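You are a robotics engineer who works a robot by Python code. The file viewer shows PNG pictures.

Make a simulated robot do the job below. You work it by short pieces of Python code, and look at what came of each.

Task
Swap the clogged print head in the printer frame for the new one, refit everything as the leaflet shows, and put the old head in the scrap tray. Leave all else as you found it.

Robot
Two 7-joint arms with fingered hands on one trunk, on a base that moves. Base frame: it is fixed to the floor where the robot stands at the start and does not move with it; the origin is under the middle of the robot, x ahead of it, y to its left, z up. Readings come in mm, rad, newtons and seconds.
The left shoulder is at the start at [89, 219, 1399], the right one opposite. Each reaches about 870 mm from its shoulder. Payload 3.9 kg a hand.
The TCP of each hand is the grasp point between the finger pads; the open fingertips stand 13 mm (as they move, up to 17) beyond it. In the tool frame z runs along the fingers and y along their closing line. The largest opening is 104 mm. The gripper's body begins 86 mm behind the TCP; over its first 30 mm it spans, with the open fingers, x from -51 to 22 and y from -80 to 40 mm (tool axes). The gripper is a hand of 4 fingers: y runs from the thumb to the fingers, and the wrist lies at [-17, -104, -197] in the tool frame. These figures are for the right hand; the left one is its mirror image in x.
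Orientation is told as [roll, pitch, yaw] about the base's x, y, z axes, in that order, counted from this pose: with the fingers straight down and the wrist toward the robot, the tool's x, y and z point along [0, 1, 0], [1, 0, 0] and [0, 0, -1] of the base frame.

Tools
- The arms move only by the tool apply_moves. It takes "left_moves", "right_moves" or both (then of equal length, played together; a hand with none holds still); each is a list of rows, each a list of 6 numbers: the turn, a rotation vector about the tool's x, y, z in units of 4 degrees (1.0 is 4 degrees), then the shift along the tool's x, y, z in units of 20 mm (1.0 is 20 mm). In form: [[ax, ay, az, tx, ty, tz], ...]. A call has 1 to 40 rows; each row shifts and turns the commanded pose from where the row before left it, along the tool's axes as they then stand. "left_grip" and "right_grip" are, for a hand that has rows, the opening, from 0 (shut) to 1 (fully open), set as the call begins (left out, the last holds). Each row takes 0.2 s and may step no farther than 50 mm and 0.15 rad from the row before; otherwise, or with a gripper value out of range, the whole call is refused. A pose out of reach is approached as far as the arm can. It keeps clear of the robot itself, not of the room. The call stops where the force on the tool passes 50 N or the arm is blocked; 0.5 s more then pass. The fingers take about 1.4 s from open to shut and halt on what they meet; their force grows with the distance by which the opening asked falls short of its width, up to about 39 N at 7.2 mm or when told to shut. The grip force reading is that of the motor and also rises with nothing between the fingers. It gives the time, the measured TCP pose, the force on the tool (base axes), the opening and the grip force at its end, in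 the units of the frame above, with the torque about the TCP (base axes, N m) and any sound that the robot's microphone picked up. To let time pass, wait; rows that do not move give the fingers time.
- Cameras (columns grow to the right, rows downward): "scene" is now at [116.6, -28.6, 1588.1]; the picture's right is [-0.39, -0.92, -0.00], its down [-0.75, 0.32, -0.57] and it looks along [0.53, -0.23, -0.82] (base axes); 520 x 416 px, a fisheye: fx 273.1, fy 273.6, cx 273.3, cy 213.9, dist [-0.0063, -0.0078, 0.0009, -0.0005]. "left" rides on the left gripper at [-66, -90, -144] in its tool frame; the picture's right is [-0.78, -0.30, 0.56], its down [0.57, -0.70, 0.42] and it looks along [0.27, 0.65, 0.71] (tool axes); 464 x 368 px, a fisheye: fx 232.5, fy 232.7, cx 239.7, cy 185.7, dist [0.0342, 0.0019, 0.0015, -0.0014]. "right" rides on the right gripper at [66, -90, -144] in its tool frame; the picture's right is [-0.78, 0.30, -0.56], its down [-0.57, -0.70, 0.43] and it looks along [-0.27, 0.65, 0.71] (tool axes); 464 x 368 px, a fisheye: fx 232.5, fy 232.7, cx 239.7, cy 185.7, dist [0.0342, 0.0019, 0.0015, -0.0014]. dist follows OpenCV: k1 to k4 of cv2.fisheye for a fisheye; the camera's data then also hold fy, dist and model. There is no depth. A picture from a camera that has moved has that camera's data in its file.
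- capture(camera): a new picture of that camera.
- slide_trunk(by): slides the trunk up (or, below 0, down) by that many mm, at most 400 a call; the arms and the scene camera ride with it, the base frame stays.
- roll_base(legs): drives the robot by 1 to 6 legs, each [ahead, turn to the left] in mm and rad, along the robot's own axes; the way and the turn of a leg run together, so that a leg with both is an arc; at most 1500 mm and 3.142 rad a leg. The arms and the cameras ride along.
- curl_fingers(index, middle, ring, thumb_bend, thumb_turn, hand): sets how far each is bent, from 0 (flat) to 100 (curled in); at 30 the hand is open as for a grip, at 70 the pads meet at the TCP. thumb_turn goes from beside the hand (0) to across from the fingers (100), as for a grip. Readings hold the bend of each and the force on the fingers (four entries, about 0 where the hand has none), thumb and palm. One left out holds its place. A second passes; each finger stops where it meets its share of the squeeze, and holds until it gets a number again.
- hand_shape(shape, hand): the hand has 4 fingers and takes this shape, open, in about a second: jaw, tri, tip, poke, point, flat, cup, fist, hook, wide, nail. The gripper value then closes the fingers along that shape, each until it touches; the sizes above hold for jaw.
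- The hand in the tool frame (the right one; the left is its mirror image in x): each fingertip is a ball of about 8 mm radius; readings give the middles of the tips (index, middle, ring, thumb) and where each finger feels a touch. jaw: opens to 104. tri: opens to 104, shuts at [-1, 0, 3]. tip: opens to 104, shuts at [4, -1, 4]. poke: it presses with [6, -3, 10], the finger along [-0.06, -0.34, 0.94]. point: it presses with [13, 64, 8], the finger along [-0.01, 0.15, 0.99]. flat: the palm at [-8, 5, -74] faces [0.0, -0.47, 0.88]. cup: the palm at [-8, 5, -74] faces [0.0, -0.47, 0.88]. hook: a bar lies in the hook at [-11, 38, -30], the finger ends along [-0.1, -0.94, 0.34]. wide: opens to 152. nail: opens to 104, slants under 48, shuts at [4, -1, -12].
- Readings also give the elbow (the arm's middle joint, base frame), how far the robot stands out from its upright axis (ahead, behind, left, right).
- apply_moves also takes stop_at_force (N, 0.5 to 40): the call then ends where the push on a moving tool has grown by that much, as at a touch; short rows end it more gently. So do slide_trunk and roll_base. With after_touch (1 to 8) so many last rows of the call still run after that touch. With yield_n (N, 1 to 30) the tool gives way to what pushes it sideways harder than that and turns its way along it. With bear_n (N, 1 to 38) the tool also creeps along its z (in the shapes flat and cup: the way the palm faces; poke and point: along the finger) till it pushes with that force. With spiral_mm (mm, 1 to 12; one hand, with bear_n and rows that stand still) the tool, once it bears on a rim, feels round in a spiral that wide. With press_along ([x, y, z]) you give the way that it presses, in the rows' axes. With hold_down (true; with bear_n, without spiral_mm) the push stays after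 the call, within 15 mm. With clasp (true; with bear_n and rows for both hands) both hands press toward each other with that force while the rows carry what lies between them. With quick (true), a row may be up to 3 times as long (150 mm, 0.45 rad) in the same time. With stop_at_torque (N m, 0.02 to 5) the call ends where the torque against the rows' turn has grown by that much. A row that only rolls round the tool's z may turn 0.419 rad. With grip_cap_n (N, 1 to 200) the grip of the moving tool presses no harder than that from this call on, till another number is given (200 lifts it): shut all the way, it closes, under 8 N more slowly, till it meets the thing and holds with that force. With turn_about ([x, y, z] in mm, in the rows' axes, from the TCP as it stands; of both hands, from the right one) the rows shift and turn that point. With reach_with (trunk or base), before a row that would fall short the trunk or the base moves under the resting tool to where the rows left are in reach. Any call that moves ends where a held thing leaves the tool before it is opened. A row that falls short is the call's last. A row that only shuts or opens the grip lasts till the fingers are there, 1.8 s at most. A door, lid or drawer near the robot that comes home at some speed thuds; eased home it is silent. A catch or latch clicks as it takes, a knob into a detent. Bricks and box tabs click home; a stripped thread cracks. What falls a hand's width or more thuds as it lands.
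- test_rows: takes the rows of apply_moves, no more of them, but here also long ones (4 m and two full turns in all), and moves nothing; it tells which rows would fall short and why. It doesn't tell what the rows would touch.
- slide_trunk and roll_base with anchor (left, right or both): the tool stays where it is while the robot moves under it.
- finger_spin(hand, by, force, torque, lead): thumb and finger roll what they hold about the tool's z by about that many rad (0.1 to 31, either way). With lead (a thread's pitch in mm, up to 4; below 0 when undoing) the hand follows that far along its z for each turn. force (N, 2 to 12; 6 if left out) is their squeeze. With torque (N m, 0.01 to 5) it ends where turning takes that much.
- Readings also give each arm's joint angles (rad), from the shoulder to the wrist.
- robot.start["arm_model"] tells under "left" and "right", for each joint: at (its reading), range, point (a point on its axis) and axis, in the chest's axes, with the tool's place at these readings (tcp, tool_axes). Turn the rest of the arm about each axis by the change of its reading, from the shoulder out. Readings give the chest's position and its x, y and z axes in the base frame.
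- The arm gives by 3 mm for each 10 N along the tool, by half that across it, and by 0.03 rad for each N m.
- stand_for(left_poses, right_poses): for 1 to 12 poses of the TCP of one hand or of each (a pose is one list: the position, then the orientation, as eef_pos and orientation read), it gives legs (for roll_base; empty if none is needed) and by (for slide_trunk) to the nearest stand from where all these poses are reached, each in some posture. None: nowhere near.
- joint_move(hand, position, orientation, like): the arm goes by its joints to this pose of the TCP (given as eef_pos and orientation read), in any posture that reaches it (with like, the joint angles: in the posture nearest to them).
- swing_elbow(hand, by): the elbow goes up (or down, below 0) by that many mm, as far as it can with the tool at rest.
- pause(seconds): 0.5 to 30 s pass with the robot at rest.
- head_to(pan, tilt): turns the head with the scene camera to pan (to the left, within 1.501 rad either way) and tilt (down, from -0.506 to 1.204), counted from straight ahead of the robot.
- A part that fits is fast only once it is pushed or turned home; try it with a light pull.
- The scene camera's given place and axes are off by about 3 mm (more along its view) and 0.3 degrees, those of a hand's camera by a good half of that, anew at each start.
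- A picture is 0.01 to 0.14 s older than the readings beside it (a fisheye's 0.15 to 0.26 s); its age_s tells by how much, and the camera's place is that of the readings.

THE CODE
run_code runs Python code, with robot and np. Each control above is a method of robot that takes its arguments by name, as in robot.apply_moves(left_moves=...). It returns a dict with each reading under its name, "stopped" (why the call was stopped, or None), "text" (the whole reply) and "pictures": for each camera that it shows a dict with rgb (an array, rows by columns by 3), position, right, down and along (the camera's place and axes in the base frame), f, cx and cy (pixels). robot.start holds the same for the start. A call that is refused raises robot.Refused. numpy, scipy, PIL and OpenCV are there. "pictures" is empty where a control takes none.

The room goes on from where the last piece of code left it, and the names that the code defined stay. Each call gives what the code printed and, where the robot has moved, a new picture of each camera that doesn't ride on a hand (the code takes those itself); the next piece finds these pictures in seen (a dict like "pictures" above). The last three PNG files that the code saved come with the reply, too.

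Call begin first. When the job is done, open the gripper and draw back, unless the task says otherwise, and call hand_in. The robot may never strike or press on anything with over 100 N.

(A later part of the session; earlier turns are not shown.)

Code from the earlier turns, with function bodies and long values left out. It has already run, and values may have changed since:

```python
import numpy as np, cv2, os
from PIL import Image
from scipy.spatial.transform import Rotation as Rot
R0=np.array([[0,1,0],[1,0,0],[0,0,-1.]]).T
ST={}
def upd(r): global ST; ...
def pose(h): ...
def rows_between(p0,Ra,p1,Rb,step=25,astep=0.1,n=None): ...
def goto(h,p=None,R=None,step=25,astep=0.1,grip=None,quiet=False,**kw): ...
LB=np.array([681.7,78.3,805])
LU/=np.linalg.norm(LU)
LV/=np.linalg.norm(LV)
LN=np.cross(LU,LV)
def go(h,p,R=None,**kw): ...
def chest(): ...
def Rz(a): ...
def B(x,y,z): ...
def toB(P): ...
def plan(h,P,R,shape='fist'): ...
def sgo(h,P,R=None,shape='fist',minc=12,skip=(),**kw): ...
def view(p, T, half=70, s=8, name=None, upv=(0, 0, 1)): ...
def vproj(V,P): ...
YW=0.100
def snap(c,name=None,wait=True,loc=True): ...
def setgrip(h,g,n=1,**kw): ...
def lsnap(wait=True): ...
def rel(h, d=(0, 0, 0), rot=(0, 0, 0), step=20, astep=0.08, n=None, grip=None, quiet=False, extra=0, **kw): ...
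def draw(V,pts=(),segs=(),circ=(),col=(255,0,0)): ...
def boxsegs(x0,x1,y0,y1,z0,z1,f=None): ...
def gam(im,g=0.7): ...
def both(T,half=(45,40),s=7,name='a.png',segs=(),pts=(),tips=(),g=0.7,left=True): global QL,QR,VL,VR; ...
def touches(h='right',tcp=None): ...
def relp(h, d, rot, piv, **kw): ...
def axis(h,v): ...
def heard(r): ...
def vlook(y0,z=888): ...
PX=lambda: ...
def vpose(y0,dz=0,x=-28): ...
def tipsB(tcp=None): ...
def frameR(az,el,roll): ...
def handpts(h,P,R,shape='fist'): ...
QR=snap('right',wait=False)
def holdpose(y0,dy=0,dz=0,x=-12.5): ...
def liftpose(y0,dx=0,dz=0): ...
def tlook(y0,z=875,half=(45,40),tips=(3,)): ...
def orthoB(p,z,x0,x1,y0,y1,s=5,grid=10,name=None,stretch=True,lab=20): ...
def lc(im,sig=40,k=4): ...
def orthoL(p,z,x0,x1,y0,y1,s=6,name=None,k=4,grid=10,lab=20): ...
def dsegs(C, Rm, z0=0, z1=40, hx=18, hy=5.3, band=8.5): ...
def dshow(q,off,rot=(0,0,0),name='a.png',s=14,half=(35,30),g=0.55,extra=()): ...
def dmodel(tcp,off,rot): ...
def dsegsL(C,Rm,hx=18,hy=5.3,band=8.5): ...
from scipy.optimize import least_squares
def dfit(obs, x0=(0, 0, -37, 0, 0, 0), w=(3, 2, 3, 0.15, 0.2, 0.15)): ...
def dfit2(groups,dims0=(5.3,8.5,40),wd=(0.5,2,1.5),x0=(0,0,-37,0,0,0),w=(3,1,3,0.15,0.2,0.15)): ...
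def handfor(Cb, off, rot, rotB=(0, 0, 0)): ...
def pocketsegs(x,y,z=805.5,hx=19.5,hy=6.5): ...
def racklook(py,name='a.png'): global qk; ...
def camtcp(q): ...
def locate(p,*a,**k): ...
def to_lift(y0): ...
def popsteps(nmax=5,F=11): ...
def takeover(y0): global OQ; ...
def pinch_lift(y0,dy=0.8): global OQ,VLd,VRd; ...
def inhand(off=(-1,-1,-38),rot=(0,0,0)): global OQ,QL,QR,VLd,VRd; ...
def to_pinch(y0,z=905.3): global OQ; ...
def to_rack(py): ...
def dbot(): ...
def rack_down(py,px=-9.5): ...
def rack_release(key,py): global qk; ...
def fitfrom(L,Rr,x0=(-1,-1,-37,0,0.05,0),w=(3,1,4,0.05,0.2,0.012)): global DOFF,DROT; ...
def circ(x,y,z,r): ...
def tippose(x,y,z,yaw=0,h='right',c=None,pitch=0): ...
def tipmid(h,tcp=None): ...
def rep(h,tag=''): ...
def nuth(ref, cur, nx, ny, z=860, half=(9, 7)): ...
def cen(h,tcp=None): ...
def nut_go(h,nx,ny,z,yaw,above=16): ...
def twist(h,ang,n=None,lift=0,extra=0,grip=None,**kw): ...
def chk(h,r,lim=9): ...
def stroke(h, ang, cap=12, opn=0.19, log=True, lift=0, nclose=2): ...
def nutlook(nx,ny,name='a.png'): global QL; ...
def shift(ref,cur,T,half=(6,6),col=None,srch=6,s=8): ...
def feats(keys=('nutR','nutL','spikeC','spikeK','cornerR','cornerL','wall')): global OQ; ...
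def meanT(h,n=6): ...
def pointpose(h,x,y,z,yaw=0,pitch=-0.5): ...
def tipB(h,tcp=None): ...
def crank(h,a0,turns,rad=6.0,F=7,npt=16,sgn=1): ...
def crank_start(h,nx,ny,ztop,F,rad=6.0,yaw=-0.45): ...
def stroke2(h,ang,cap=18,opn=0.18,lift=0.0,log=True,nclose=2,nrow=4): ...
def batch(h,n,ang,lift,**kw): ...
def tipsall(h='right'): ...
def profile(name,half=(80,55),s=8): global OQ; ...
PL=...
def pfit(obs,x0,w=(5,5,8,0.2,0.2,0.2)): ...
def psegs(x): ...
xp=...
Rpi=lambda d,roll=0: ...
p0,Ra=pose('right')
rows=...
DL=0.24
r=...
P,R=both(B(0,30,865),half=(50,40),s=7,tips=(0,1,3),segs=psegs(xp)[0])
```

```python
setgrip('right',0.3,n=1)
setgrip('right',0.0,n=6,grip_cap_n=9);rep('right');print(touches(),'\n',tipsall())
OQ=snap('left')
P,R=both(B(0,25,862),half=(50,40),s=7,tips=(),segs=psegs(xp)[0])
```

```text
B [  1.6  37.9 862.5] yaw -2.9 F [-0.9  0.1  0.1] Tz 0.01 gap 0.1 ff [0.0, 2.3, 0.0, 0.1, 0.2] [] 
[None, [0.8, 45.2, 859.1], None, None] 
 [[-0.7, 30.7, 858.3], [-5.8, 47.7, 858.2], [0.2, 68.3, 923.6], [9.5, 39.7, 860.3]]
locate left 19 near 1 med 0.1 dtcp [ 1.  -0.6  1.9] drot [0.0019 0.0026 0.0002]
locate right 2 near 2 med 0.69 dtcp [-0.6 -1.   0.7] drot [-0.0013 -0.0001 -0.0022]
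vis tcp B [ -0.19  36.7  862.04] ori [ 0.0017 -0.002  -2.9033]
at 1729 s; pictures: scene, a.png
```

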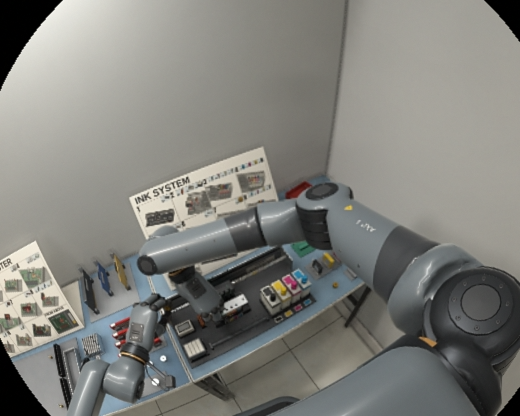

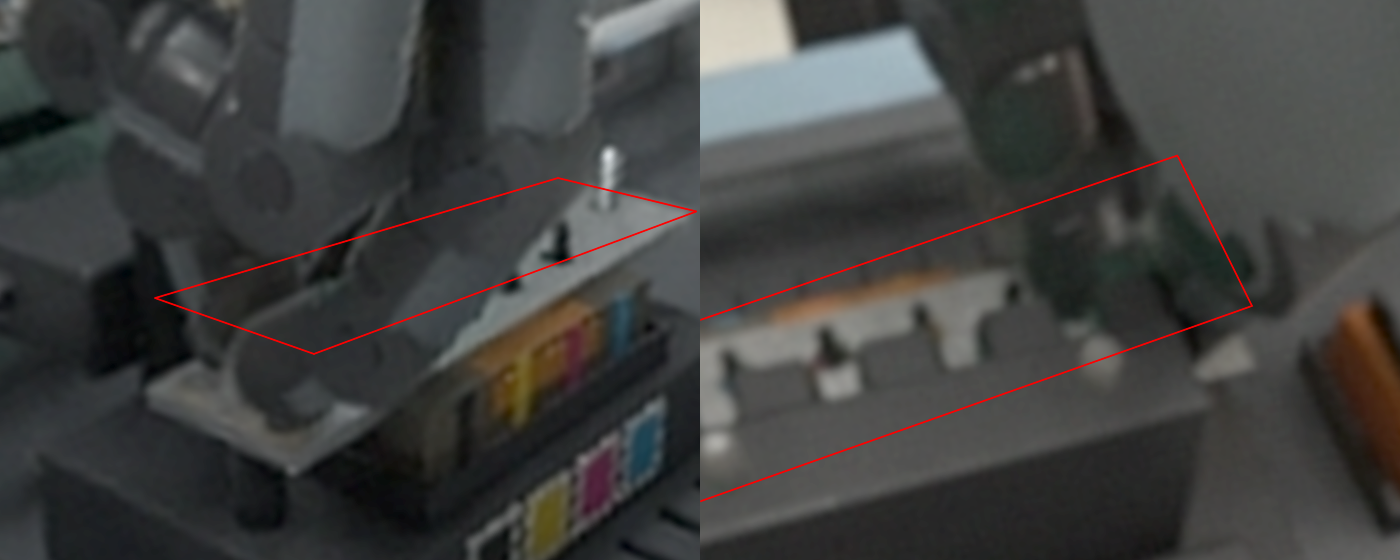

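```python
setgrip('right',0.38,n=3)
Rg=Rz(YW)@Rot.from_rotvec([0,0.035,0]).as_matrix()@Rz(np.pi+0.0)@R0
r=go('right',B(1.3,44.5,866),Rg,step=4,astep=0.06,stop_at_force=3,quiet=True);print(r['stopped'])
r=go('right',B(1.3,44.5,852.8),Rg,step=3,stop_at_force=2.5);print(touches() if r['stopped'] else '')
print(tipsall())
OQ=snap('left')
P,R=both(B(0,35,855),half=(50,40),s=7,tips=(0,1,3),segs=psegs([1.1,-0.2,850.3,0,0,0])[0])
```

```text
None
right t 1733.8 pos [540.7, -19.0, 854.2] ori [-0.002, -0.033, -3.043] F [-0.1, 0.5, 0.2] T [-0.02, 0.01, -0.02] gap 39.4 gf 0.0 stopped None

[[-26.8, 36.5, 850.9], [-26.5, 56.2, 850.7], [9.4, 74.7, 908.3], [29.5, 44.6, 850.8]]
locate left 18 near 1 med 0.08 dtcp [ 1.1 -0.6  1.7] drot [0.0014 0.0019 0.0008]
locate right 2 near 2 med 0.69 dtcp [-0.8 -0.1 -0. ] drot [-0.0005 -0.0003 -0.0029]
vis tcp B [  0.29  44.62 853.75] ori [-0.0053 -0.0323 -3.1467]
tips B [[-27.8, 36.4, 850.4], [-27.5, 56.1, 850.3], [28.5, 44.3, 850.3]]
at 1735 s; pictures: scene, a.png
```

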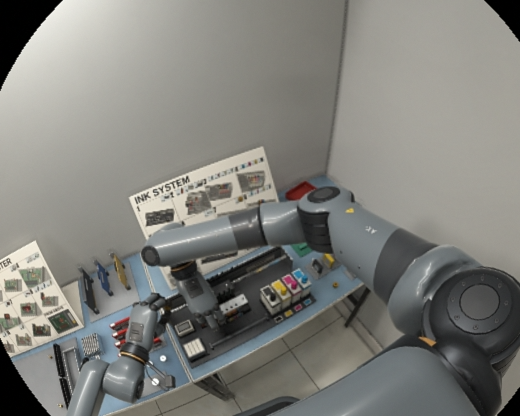

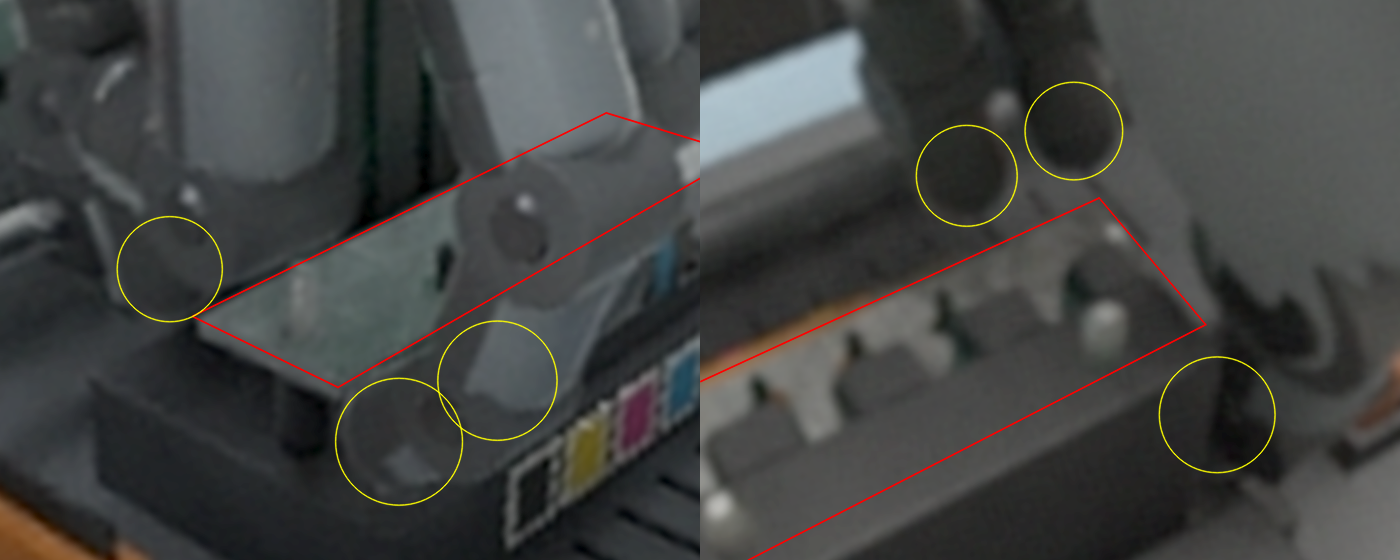

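```python
r=rel('right',(0.5,-0.8,-1.5),n=1,extra=1,quiet=True)
setgrip('right',0.3,n=1)
setgrip('right',0.12,n=6,grip_cap_n=10);rep('right');print(touches(),'\n',tipsall())
OQ=snap('left')
P,R=both(B(0,35,855),half=(50,40),s=7,tips=(),segs=psegs([1.1,-0.2,850.3,0,0,0])[0])
```

```text
B [  2.   45.3 851.7] yaw -3.15 F [-0.2  3.3 -0.3] Tz -0.05 gap 21.1 ff [6.6, 3.9, 0.0, 0.0, 7.6] [] 
[[-12.7, 37.6, 847.8], [-12.4, 50.1, 848.8], None, [14.8, 45.7, 847.5]] 
 [[-18.1, 36.4, 848.6], [-13.7, 55.8, 849.7], [9.6, 75.4, 915.8], [22.2, 44.9, 847.9]]
locate left 19 near 2 med 0.11 dtcp [ 1.  -0.7  1.5] drot [0.0016 0.0012 0.0011]
locate right 2 near 2 med 0.8 dtcp [-1.2  0.7 -0.2] drot [-0.0003 -0.0005 -0.0035]
vis tcp B [  1.08  45.38 851.99] ori [-0.0043 -0.0328 -3.148 ]
at 1740 s; pictures: scene, a.png
```

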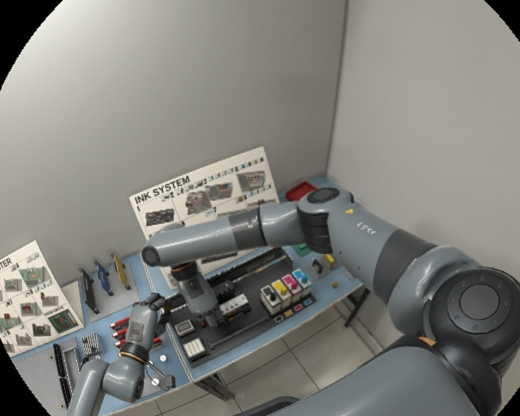

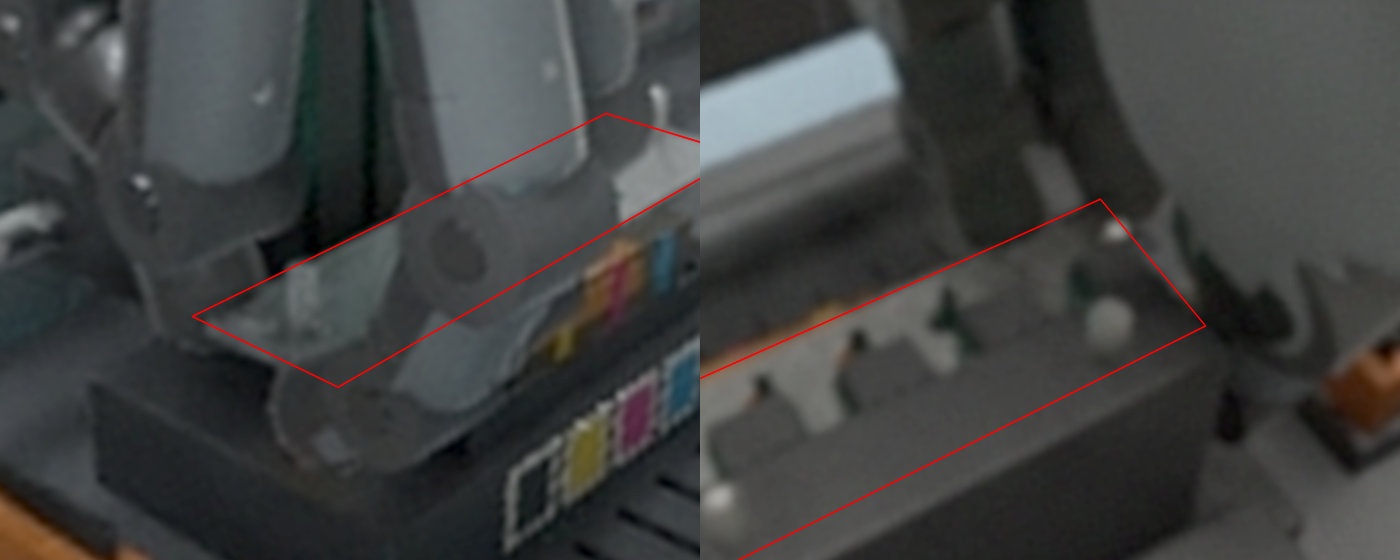

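```python
Lb=OQ
r=rel('right',(0,1,5),n=5,stop_at_force=6);rep('right');print(touches(),'\n',tipsall())
OQ=snap('left')
P,R=both(B(0,0,855),half=(70,45),s=5,tips=(),segs=psegs([1.1,-0.2,850.3,0,0,0])[0])
```

```text
right B [  1.9  45.4 855.2] ori [-0.003 -0.032 -3.147] F [-1.6  1.6 -0.2] T [ 0.01  0.01 -0.11] gap 20.1 gf 9.8 ff [7.2, 3.2, 0.0, 0.0, 7.3, 0.0] stop: None
   >> right joints allow a turn about the tool's z of: [4.363, -1.222]
 B [  1.9  45.4 855.2] yaw -3.15 F [-1.6  1.6 -0.2] Tz -0.11 gap 20.1 ff [7.2, 3.2, 0.0, 0.0, 7.3] [] 
[[-13.1, 38.0, 851.8], [-13.0, 49.8, 852.2], None, [15.1, 45.9, 852.9]] 
 [[-18.4, 36.8, 851.1], [-13.0, 55.9, 852.6], [9.5, 75.4, 919.3], [21.0, 44.9, 851.6]]
locate left 18 near 1 med 0.08 dtcp [ 1.  -0.8  1.7] drot [0.0017 0.0018 0.0011]
locate right 2 near 2 med 0.81 dtcp [-1.3  0.9 -0.3] drot [-0.0001 -0.0004 -0.0036]
vis tcp B [  1.64  45.75 856.78] ori [-0.0038 -0.0331 -3.1482]
at 1743 s; pictures: scene, a.png
```

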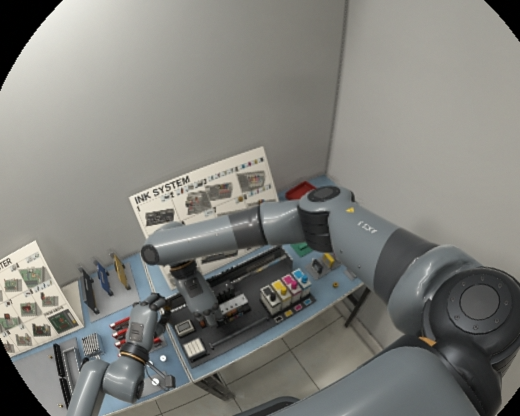

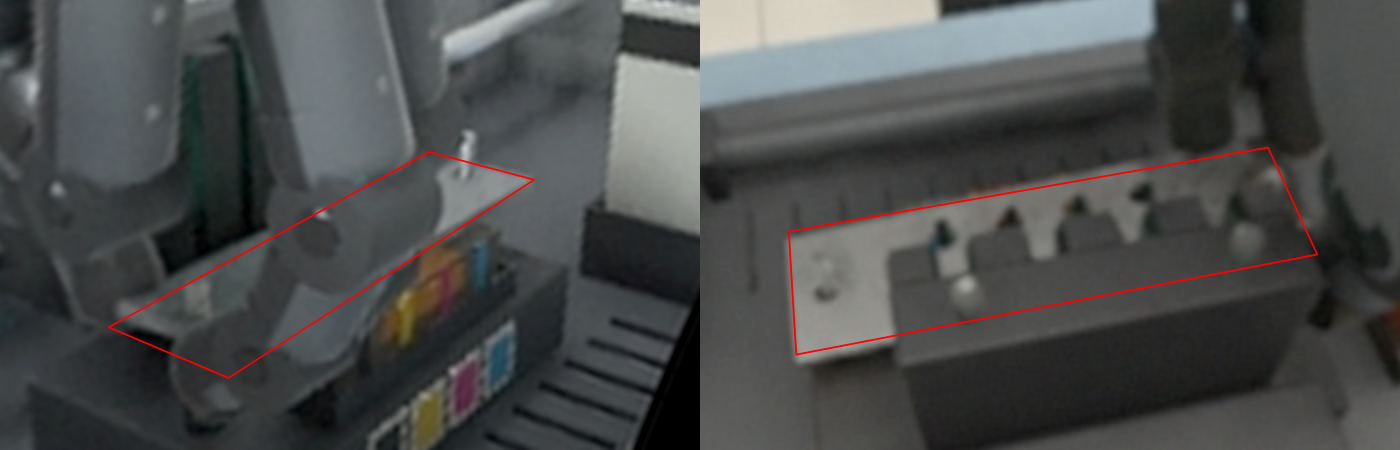

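```python
for i in range(3):
    r=rel('right',(0,0,3.7),rot=(0,0,-0.008),n=3,stop_at_force=6,quiet=True);rep('right');print('  ',touches())
    if r['stopped']:break
OQ=snap('left')
P,R=both(B(0,0,858),half=(70,45),s=5,tips=(),segs=psegs(xp)[0])
```

```text
B [  1.9  45.6 860.6] yaw -3.15 F [ 0.4  2.1 -1.1] Tz -0.13 gap 21.0 ff [7.2, 3.2, 0.0, 0.0, 7.7] [] 
   [[-13.3, 37.9, 857.2], [-13.2, 50.3, 856.6], None, [14.7, 44.8, 857.4]]
 B [  0.9  45.9 862.9] yaw -3.15 F [-0.6  2.2 -2.8] Tz -0.1 gap 20.8 ff [6.5, 3.4, 0.0, 0.0, 8.0] [] 
   [[-13.7, 37.7, 858.5], [-14.9, 50.8, 859.8], None, [13.7, 47.0, 858.7]]
 B [  2.9  44.8 867.2] yaw -3.16 F [-0.2  0.  -0.6] Tz -0.07 gap 22.6 ff [7.7, 2.1, 0.1, 0.0, 7.5] [] 
   [[-12.4, 36.8, 863.3], [-12.1, 50.1, 863.5], None, [16.3, 44.8, 864.6]]
locate left 15 near 1 med 0.05 dtcp [ 1.  -0.8  1.7] drot [0.0021 0.0015 0.0014]
locate right 2 near 2 med 0.82 dtcp [-1.4  0.4  0.2] drot [-0.0005 -0.0002 -0.0036]
vis tcp B [  2.36  44.89 868.18] ori [-0.0045 -0.0351 -3.1667]
at 1746 s; pictures: scene, a.png
```

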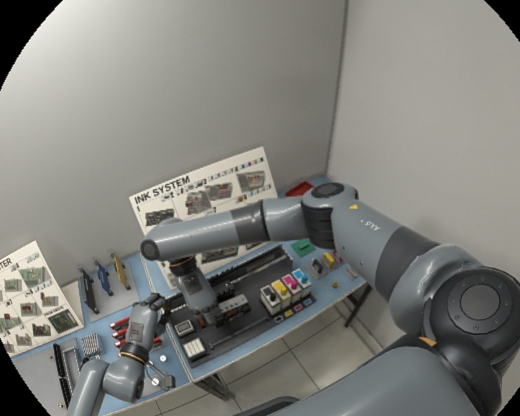

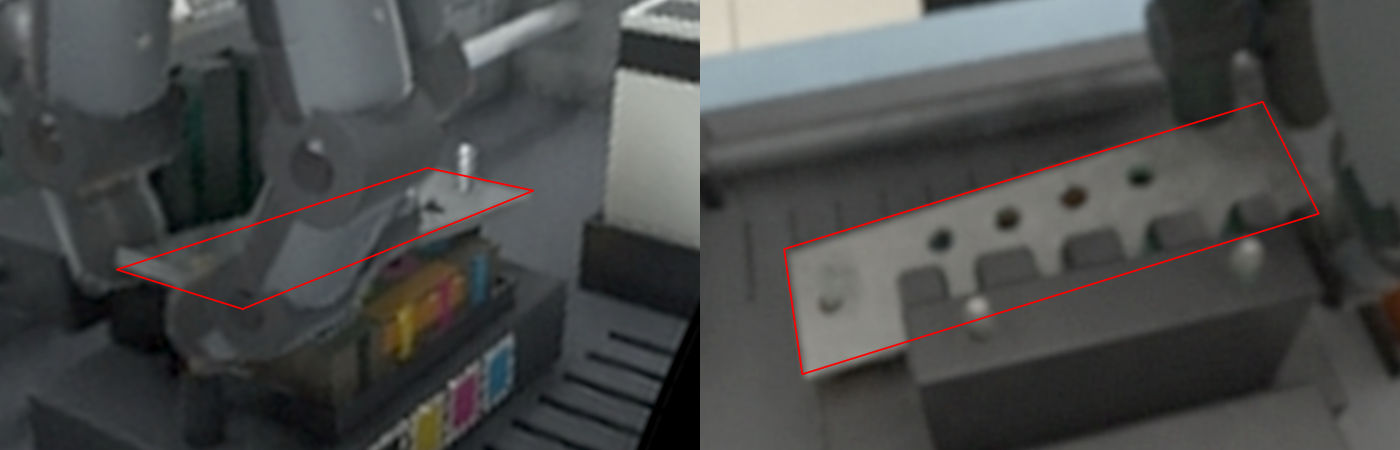

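```python
import inspect
rep('right'); rep('left')
print(PL, xp)
```

```text
 B [  3.   44.9 867.1] yaw -3.16 F [-0.6 -0.1  0.1] Tz -0.05 gap 22.5 ff [7.7, 2.0, 0.1, 0.1, 7.4] [] 
 B [ 36.2 141.3 917.2] yaw -0.53 F [ 0.4  0.3 -0.4] Tz -0.01 gap 5.0 ff [4.5, 4.5, 0.1, 0.0, 6.9] [] 
{'BL': (14.2, 52, 0), 'FL': (-14.2, 52, 0), 'FR': (-14.2, -52, 0), 'BR': (14.2, -52, 0), 'hL': (0, 45, 0), 'hR': (0, -45, 0), 'sK': (-5.8, 21, 0), 'sY': (-5.8, 7, 0), 'sM': (-5.8, -7, 0), 'sC': (-5.8, -21, 0)} [  0.69181485  -1.77844349 857.30659706   0.14276983   0.03613838   0.02519508]
at 1746 s; pictures: none, as the robot has not moved
```

```python
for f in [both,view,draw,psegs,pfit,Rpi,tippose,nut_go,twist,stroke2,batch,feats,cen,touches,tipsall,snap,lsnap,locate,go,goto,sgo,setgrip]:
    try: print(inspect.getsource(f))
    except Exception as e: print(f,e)
OQ=snap('left')
both((1,10,855),half=(70,40),s=6)
```

```text
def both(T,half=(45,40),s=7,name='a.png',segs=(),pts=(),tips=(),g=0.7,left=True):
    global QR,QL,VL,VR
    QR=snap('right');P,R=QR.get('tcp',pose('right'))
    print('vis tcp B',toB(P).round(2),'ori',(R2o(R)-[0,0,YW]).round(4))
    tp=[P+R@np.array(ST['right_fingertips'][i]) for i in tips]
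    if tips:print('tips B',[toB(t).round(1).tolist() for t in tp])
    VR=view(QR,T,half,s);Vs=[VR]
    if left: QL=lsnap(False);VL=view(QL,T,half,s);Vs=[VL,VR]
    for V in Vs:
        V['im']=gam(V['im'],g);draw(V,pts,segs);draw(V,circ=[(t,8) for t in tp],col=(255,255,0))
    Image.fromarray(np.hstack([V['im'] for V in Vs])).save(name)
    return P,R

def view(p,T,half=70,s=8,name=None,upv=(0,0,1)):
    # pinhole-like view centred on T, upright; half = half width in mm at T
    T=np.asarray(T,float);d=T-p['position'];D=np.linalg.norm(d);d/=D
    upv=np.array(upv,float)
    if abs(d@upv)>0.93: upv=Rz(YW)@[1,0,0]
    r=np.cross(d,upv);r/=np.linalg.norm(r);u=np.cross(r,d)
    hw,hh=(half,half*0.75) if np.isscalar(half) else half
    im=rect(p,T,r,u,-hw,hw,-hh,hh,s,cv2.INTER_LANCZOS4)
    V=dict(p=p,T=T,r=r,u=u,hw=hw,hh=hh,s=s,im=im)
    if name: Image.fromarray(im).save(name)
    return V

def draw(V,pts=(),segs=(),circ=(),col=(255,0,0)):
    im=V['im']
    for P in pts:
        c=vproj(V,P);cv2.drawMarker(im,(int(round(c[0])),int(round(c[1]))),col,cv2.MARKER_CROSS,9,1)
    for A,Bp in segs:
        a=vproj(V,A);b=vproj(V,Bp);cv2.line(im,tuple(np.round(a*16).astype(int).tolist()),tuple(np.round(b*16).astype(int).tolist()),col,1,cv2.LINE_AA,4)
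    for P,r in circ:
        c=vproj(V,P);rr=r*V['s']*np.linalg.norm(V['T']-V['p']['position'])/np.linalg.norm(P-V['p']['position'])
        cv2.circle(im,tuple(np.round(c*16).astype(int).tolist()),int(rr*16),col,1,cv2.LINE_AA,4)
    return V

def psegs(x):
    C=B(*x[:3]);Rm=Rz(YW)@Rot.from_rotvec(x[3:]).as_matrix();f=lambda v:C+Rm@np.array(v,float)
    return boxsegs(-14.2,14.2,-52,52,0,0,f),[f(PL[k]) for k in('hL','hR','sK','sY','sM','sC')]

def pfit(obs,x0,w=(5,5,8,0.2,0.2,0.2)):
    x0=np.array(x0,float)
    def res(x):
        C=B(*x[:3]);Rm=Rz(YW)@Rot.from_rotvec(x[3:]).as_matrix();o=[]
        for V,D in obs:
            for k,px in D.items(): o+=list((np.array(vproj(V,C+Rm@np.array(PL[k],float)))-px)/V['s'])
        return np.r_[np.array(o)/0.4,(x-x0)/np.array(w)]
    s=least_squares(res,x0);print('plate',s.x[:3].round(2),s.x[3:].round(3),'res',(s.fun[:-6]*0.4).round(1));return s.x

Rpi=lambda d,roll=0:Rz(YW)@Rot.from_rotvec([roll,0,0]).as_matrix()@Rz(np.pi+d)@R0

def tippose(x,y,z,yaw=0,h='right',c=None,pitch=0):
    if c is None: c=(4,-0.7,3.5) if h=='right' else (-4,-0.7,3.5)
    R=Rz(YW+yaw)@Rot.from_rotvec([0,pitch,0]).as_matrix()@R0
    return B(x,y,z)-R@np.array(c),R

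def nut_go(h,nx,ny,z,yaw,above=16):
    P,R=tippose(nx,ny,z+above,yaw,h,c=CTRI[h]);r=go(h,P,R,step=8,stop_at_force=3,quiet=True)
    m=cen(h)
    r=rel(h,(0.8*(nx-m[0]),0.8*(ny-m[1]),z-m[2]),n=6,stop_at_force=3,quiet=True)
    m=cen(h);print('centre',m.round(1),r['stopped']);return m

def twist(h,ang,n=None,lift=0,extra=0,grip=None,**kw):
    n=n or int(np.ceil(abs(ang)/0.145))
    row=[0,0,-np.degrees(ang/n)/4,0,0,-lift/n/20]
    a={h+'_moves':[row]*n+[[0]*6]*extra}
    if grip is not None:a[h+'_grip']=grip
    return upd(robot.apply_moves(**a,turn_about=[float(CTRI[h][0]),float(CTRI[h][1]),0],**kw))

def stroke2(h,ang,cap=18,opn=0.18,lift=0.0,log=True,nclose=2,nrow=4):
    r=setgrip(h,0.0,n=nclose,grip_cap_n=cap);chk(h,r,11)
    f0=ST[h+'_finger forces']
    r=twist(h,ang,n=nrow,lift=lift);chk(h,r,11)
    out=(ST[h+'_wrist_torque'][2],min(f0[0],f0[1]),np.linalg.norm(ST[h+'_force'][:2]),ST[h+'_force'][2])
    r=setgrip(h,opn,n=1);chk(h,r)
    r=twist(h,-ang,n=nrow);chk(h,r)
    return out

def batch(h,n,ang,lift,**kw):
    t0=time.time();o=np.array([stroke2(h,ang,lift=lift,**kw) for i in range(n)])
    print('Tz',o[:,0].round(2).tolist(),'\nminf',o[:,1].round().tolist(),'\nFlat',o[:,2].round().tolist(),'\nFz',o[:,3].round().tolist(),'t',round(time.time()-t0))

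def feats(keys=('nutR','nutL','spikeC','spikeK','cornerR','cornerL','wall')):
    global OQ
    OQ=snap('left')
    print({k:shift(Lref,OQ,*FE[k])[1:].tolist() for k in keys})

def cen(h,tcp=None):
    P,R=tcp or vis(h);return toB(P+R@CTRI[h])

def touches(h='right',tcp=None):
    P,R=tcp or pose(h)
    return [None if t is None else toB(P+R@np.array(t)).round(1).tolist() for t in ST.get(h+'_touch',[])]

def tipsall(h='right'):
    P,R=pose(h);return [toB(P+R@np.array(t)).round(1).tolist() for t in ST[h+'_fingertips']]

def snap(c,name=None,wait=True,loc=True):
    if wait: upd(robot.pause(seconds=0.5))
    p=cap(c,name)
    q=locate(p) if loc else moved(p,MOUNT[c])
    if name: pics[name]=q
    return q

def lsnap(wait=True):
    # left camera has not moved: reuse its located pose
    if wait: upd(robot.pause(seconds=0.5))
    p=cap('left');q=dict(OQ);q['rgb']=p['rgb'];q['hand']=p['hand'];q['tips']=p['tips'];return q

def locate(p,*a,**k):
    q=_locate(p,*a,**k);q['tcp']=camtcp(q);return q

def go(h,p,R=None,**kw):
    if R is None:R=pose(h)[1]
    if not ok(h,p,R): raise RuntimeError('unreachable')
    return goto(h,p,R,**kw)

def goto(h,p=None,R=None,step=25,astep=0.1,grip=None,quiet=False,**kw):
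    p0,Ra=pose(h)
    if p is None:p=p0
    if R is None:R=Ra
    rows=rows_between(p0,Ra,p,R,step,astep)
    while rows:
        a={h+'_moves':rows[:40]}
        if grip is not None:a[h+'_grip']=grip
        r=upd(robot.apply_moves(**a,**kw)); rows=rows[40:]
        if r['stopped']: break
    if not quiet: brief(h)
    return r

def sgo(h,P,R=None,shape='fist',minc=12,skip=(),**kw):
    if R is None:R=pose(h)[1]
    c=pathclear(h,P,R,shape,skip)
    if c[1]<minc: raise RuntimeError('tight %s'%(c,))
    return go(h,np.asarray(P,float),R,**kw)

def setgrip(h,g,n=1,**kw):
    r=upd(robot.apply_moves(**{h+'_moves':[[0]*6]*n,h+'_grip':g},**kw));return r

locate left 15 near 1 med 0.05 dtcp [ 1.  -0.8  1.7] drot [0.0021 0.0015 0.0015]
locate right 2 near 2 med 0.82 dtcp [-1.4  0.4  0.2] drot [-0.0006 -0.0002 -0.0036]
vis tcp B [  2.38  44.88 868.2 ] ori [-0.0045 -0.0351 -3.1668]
at 1747 s; pictures: scene, a.png
```

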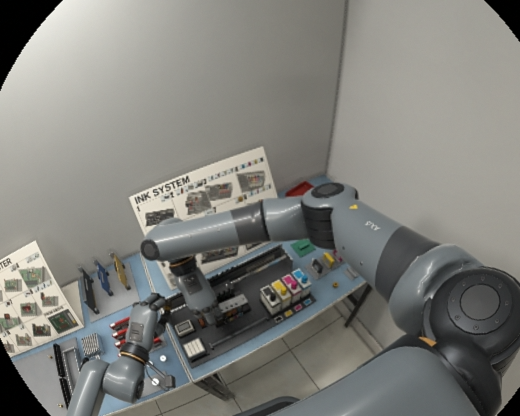

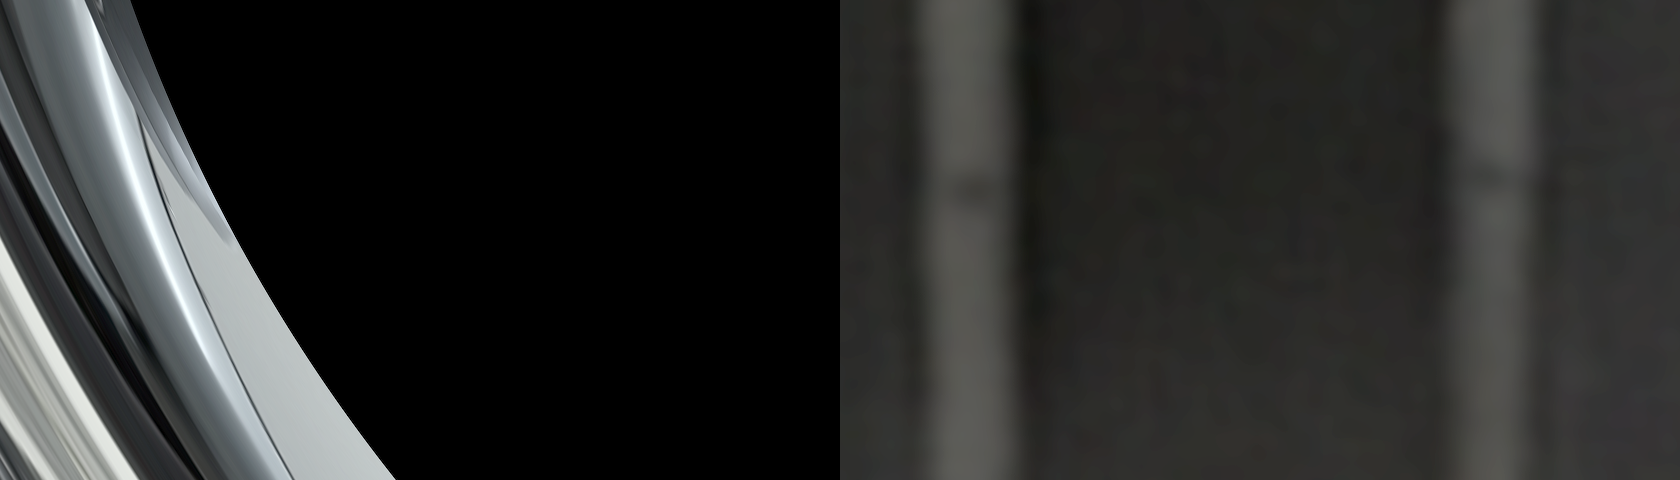

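```python
sg,pt=psegs(xp)
both(B(1,10,855),half=(70,45),s=6,segs=sg,pts=pt+[B(1,45,860.5),B(1,-45,860.5)])
Image.fromarray(np.hstack([gam(view(QL,B(1,10,855),(70,45),6)['im']),gam(view(QR,B(1,10,855),(70,45),6)['im'])])).save('b.png')
print(toB(QL['position']),toB(QR['position']))
```

```text
locate right 2 near 2 med 0.82 dtcp [-1.4  0.4  0.2] drot [-0.0006 -0.0002 -0.0035]
vis tcp B [  2.38  44.87 868.2 ] ori [-0.0045 -0.0351 -3.1668]
[-135.4880139   183.07012203  962.3439334 ] [  95.38207652  -23.59465134 1010.96223229]
at 1748 s; pictures: scene, a.png, b.png
```

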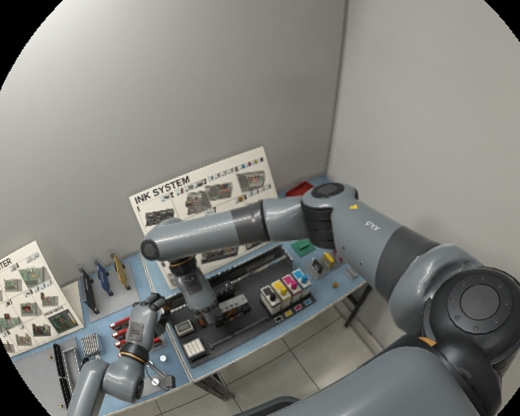

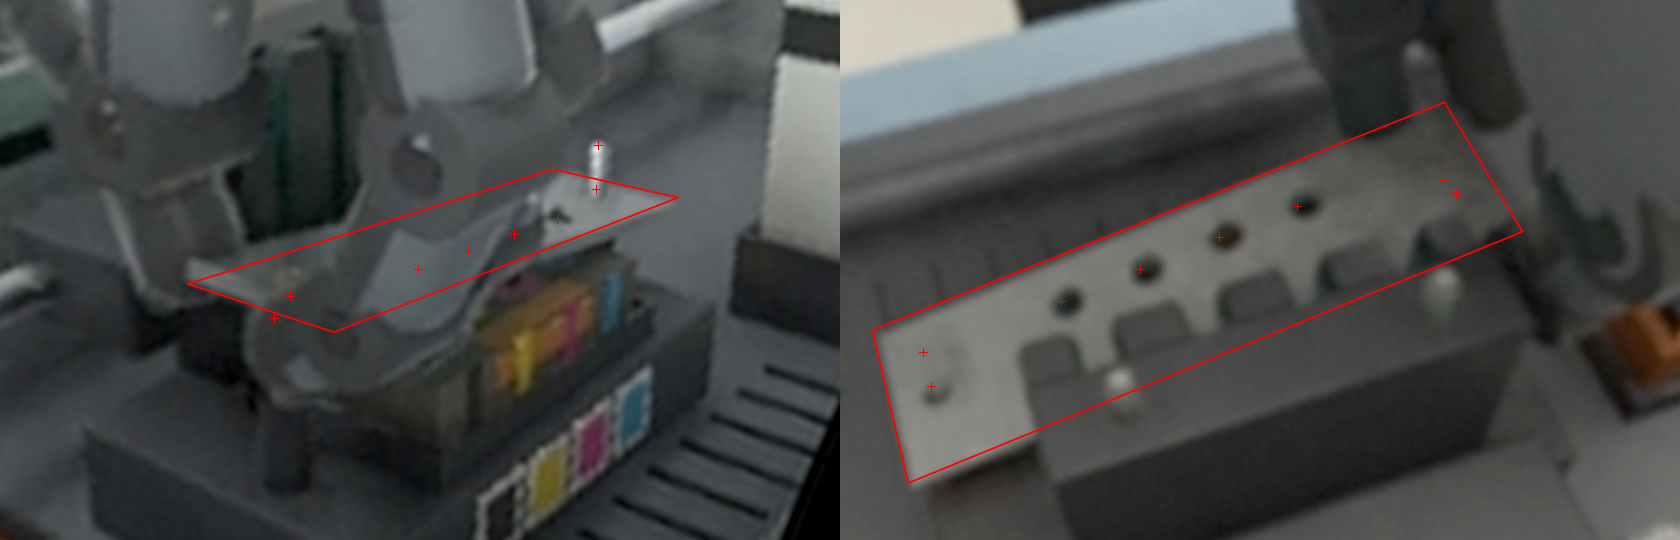

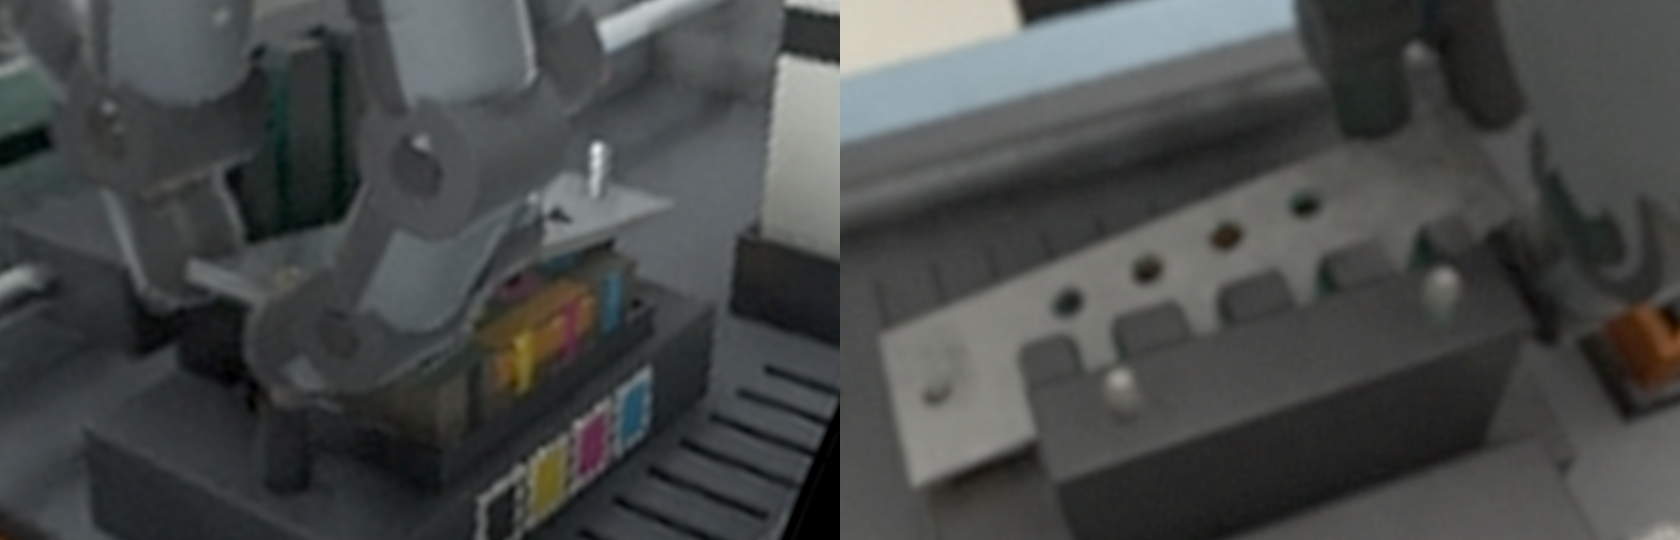

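```python
r=rel('right',(0,0,1.5),n=2,quiet=True,stop_at_force=3); rep('right')
r=rel('right',(5,0,0),n=5,quiet=True,stop_at_force=3); print(r['stopped']); rep('right')
both(B(1,10,855),half=(70,45),s=6,pts=[B(1,45,860.5),B(1,-45,860.5)])
print(touches())
```

```text
B [  3.8  44.2 868.7] yaw -3.16 F [-0.6 -0.1 -1.1] Tz -0.03 gap 22.5 ff [7.6, 1.8, 0.0, 0.1, 7.5] [] 
None
 B [  6.9  44.3 868.5] yaw -3.16 F [-1.5  1.6 -0.1] Tz -0.13 gap 21.1 ff [8.2, 2.8, 0.0, 0.1, 7.2] [] 
locate right 2 near 2 med 0.84 dtcp [-0.6 -0.5  0.2] drot [-0.0004 -0.0001 -0.002 ]
vis tcp B [  6.55  45.12 870.04] ori [-0.0052 -0.0356 -3.1667]
[[-8.6, 36.2, 864.8], [-7.9, 49.2, 864.4], None, [19.8, 44.9, 864.9]]
at 1751 s; pictures: scene, a.png
```

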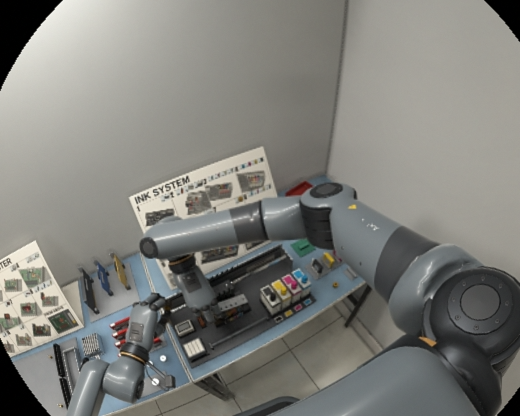

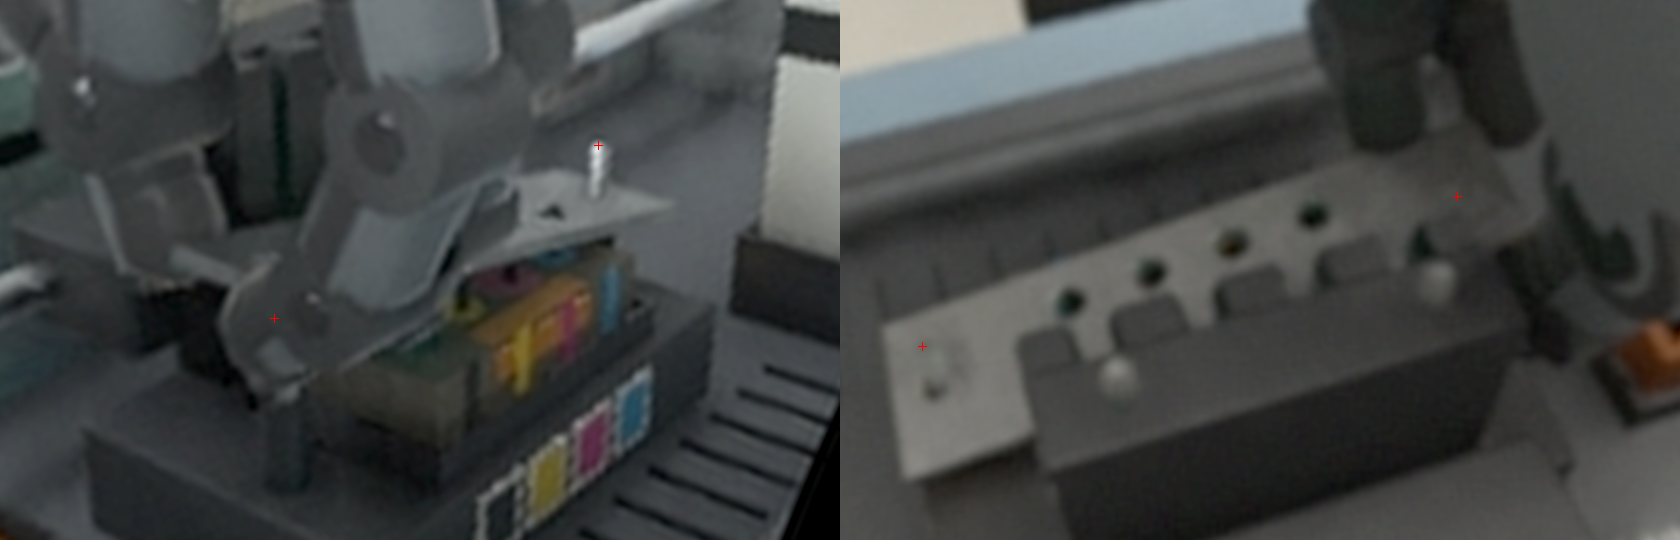

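```python
for i in range(6):
    r=rel('right',(0,0,-1),n=1,extra=2,quiet=True); rep('right'); print(touches())
    if ST['right_force'][2]>1.0: break
both(B(1,10,855),half=(70,45),s=6,pts=[B(1,45,860.5),B(1,-45,860.5)])
```

```text
B [  5.4  44.1 868.3] yaw -3.16 F [-0.9  1.  -0.5] Tz -0.08 gap 21.1 ff [8.4, 2.8, 0.0, 0.1, 7.2] [] 
[[-9.7, 35.6, 865.0], [-9.8, 49.4, 864.4], None, [17.4, 44.1, 865.6]]
 B [  6.6  43.5 866.3] yaw -3.16 F [-2.4  2.2  0.5] Tz -0.11 gap 20.9 ff [8.5, 3.1, 0.0, 0.1, 6.9] [] 
[[-8.8, 34.4, 863.1], [-8.4, 48.9, 861.8], None, [19.6, 42.7, 862.5]]
 B [  6.8  43.6 865.9] yaw -3.16 F [-2.7  2.5  1. ] Tz -0.13 gap 20.9 ff [8.9, 3.1, 0.0, 0.0, 7.0] [] 
[[-9.0, 35.3, 862.3], [-8.0, 49.2, 861.3], None, [19.5, 43.2, 862.3]]
 B [  6.6  45.3 865.5] yaw -3.16 F [-2.6  0.4 -0.3] Tz -0.14 gap 20.1 ff [8.5, 2.8, 0.1, 0.0, 7.0] [] 
[[-8.8, 37.2, 861.2], [-8.6, 50.2, 861.3], None, [19.9, 45.9, 862.8]]
 B [  7.4  44.9 864.5] yaw -3.16 F [-2.  -1.   2.3] Tz -0.1 gap 19.7 ff [8.3, 2.8, 0.0, 0.0, 7.4] [] 
[[-7.5, 36.1, 860.4], [-7.4, 50.7, 859.7], None, [21.1, 45.7, 861.4]]
locate: too few 1
vis tcp B [  7.67  45.11 864.13] ori [-0.0054 -0.0342 -3.1619]
at 1755 s; pictures: scene, a.png
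```

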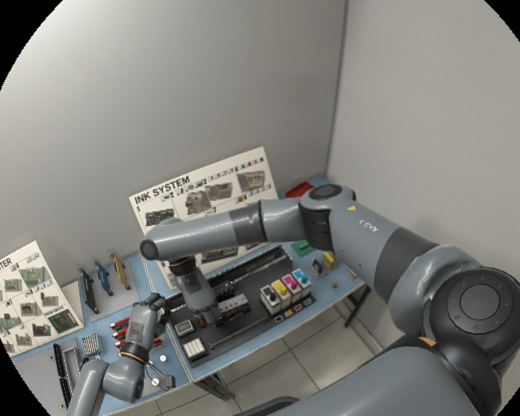

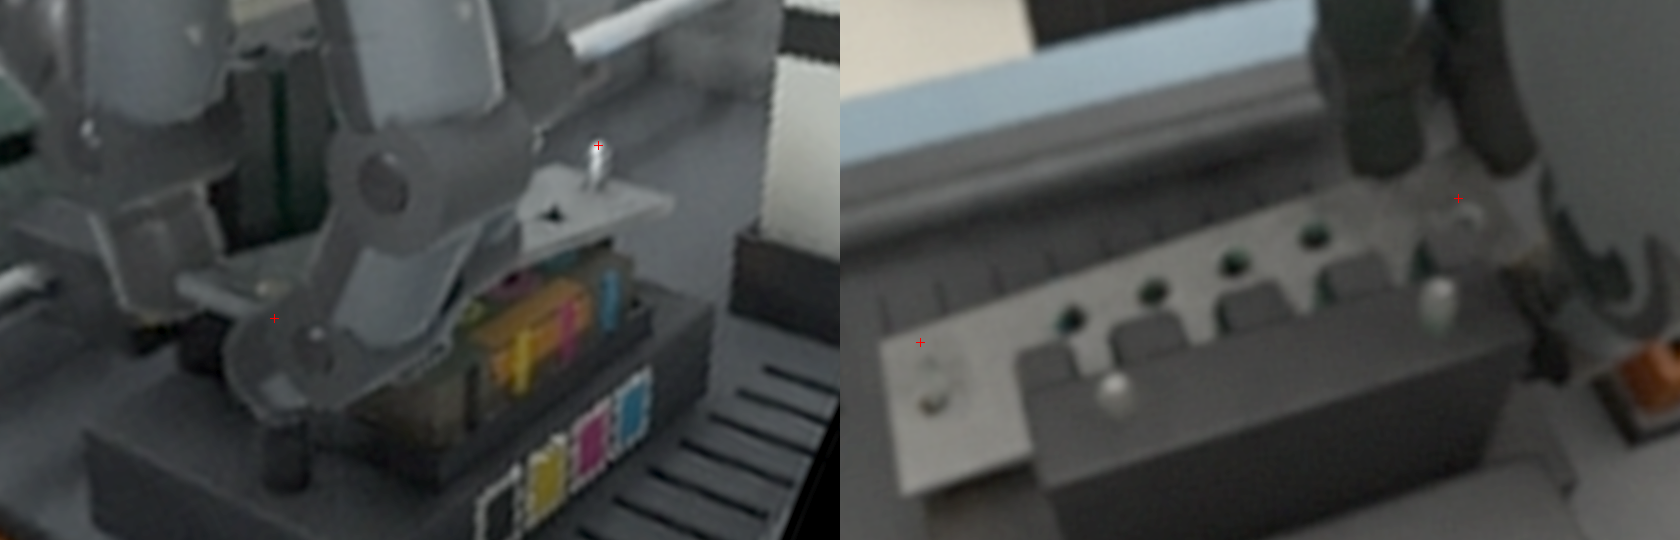

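```python
r=rel('right',(-0.5,0,0.3),n=1,extra=2,quiet=True); rep('right')
r=setgrip('right',0.12,n=3,grip_cap_n=3); rep('right')
r=setgrip('right',0.33,n=4); rep('right'); print(r['stopped'], heard(r) if 'heard' in globals() else '')
both(B(1,10,855),half=(70,45),s=6,pts=[B(1,45,860.5),B(1,-45,860.5)])
print(tipsall())
```

```text
B [  7.3  45.  864.4] yaw -3.16 F [-0.9 -0.1  1. ] Tz -0.12 gap 21.1 ff [8.6, 2.6, 0.0, 0.0, 7.7] [] 
 B [  7.3  44.9 864.3] yaw -3.16 F [-2.9  0.5  1.3] Tz -0.02 gap 23.3 ff [3.9, 1.0, 0.1, 0.0, 2.6] [] 
 B [  6.1  43.4 864.4] yaw -3.16 F [-0.3  0.2  0.3] Tz -0.01 gap 35.6 ff [0.1, 0.0, 0.0, 0.0, 0.0] [] 
None []
locate right 2 near 2 med 0.74 dtcp [-2.1  1.1  0.3] drot [-0.001  -0.0004 -0.0051]
vis tcp B [  5.34  44.67 864.55] ori [-0.0034 -0.0334 -3.1668]
[[-19.9, 34.9, 861.5], [-18.8, 55.1, 860.5], [15.9, 73.2, 919.0], [31.8, 42.9, 861.2]]
at 1759 s; pictures: scene, a.png
```

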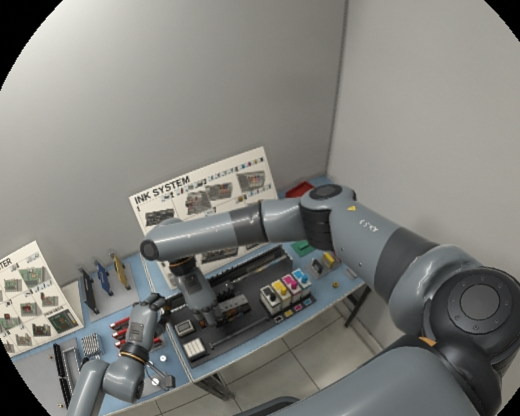

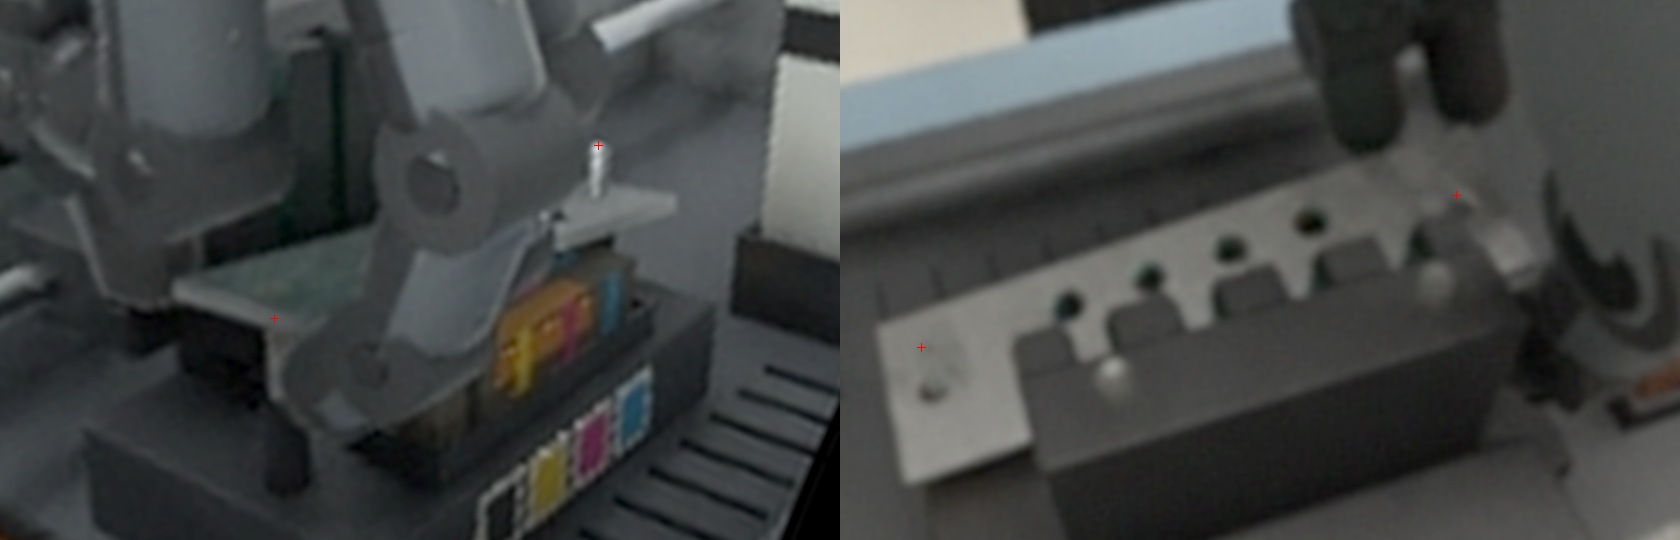

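```python
r=go('right',B(5.2,41.5,864.0),Rpi(0.2,0.03),step=2,astep=0.05,stop_at_force=2,quiet=True); print(r['stopped']); rep('right')
r=go('right',B(5.2,38.5,863.8),Rpi(0.2,0.03),step=1,stop_at_force=2,quiet=True); print(r['stopped']); rep('right')
both(B(1,10,855),half=(70,45),s=6,pts=[B(1,45,860.5),B(1,-45,860.5)])
print(tipsall())
```

```text
None
 B [  4.4  43.2 865.3] yaw -2.94 F [ 0.6 -0.4  0.6] Tz -0.01 gap 35.4 ff [0.0, 0.1, 0.0, 0.1, 0.0] [] 
None
 B [  7.4  37.9 860.8] yaw -2.95 F [-0.9  0.4  0. ] Tz 0.0 gap 33.9 ff [0.4, 0.1, 0.1, 0.1, 0.0] [] 
locate right 2 near 2 med 0.74 dtcp [-1.4  0.2  0.4] drot [-0.001  -0.0003 -0.0035]
vis tcp B [  7.04  37.31 862.39] ori [-0.0233  0.0078 -2.9483]
[[-15.8, 23.5, 856.3], [-19.2, 43.9, 855.9], [8.6, 67.6, 916.1], [32.7, 42.9, 858.5]]
at 1762 s; pictures: scene, a.png
```

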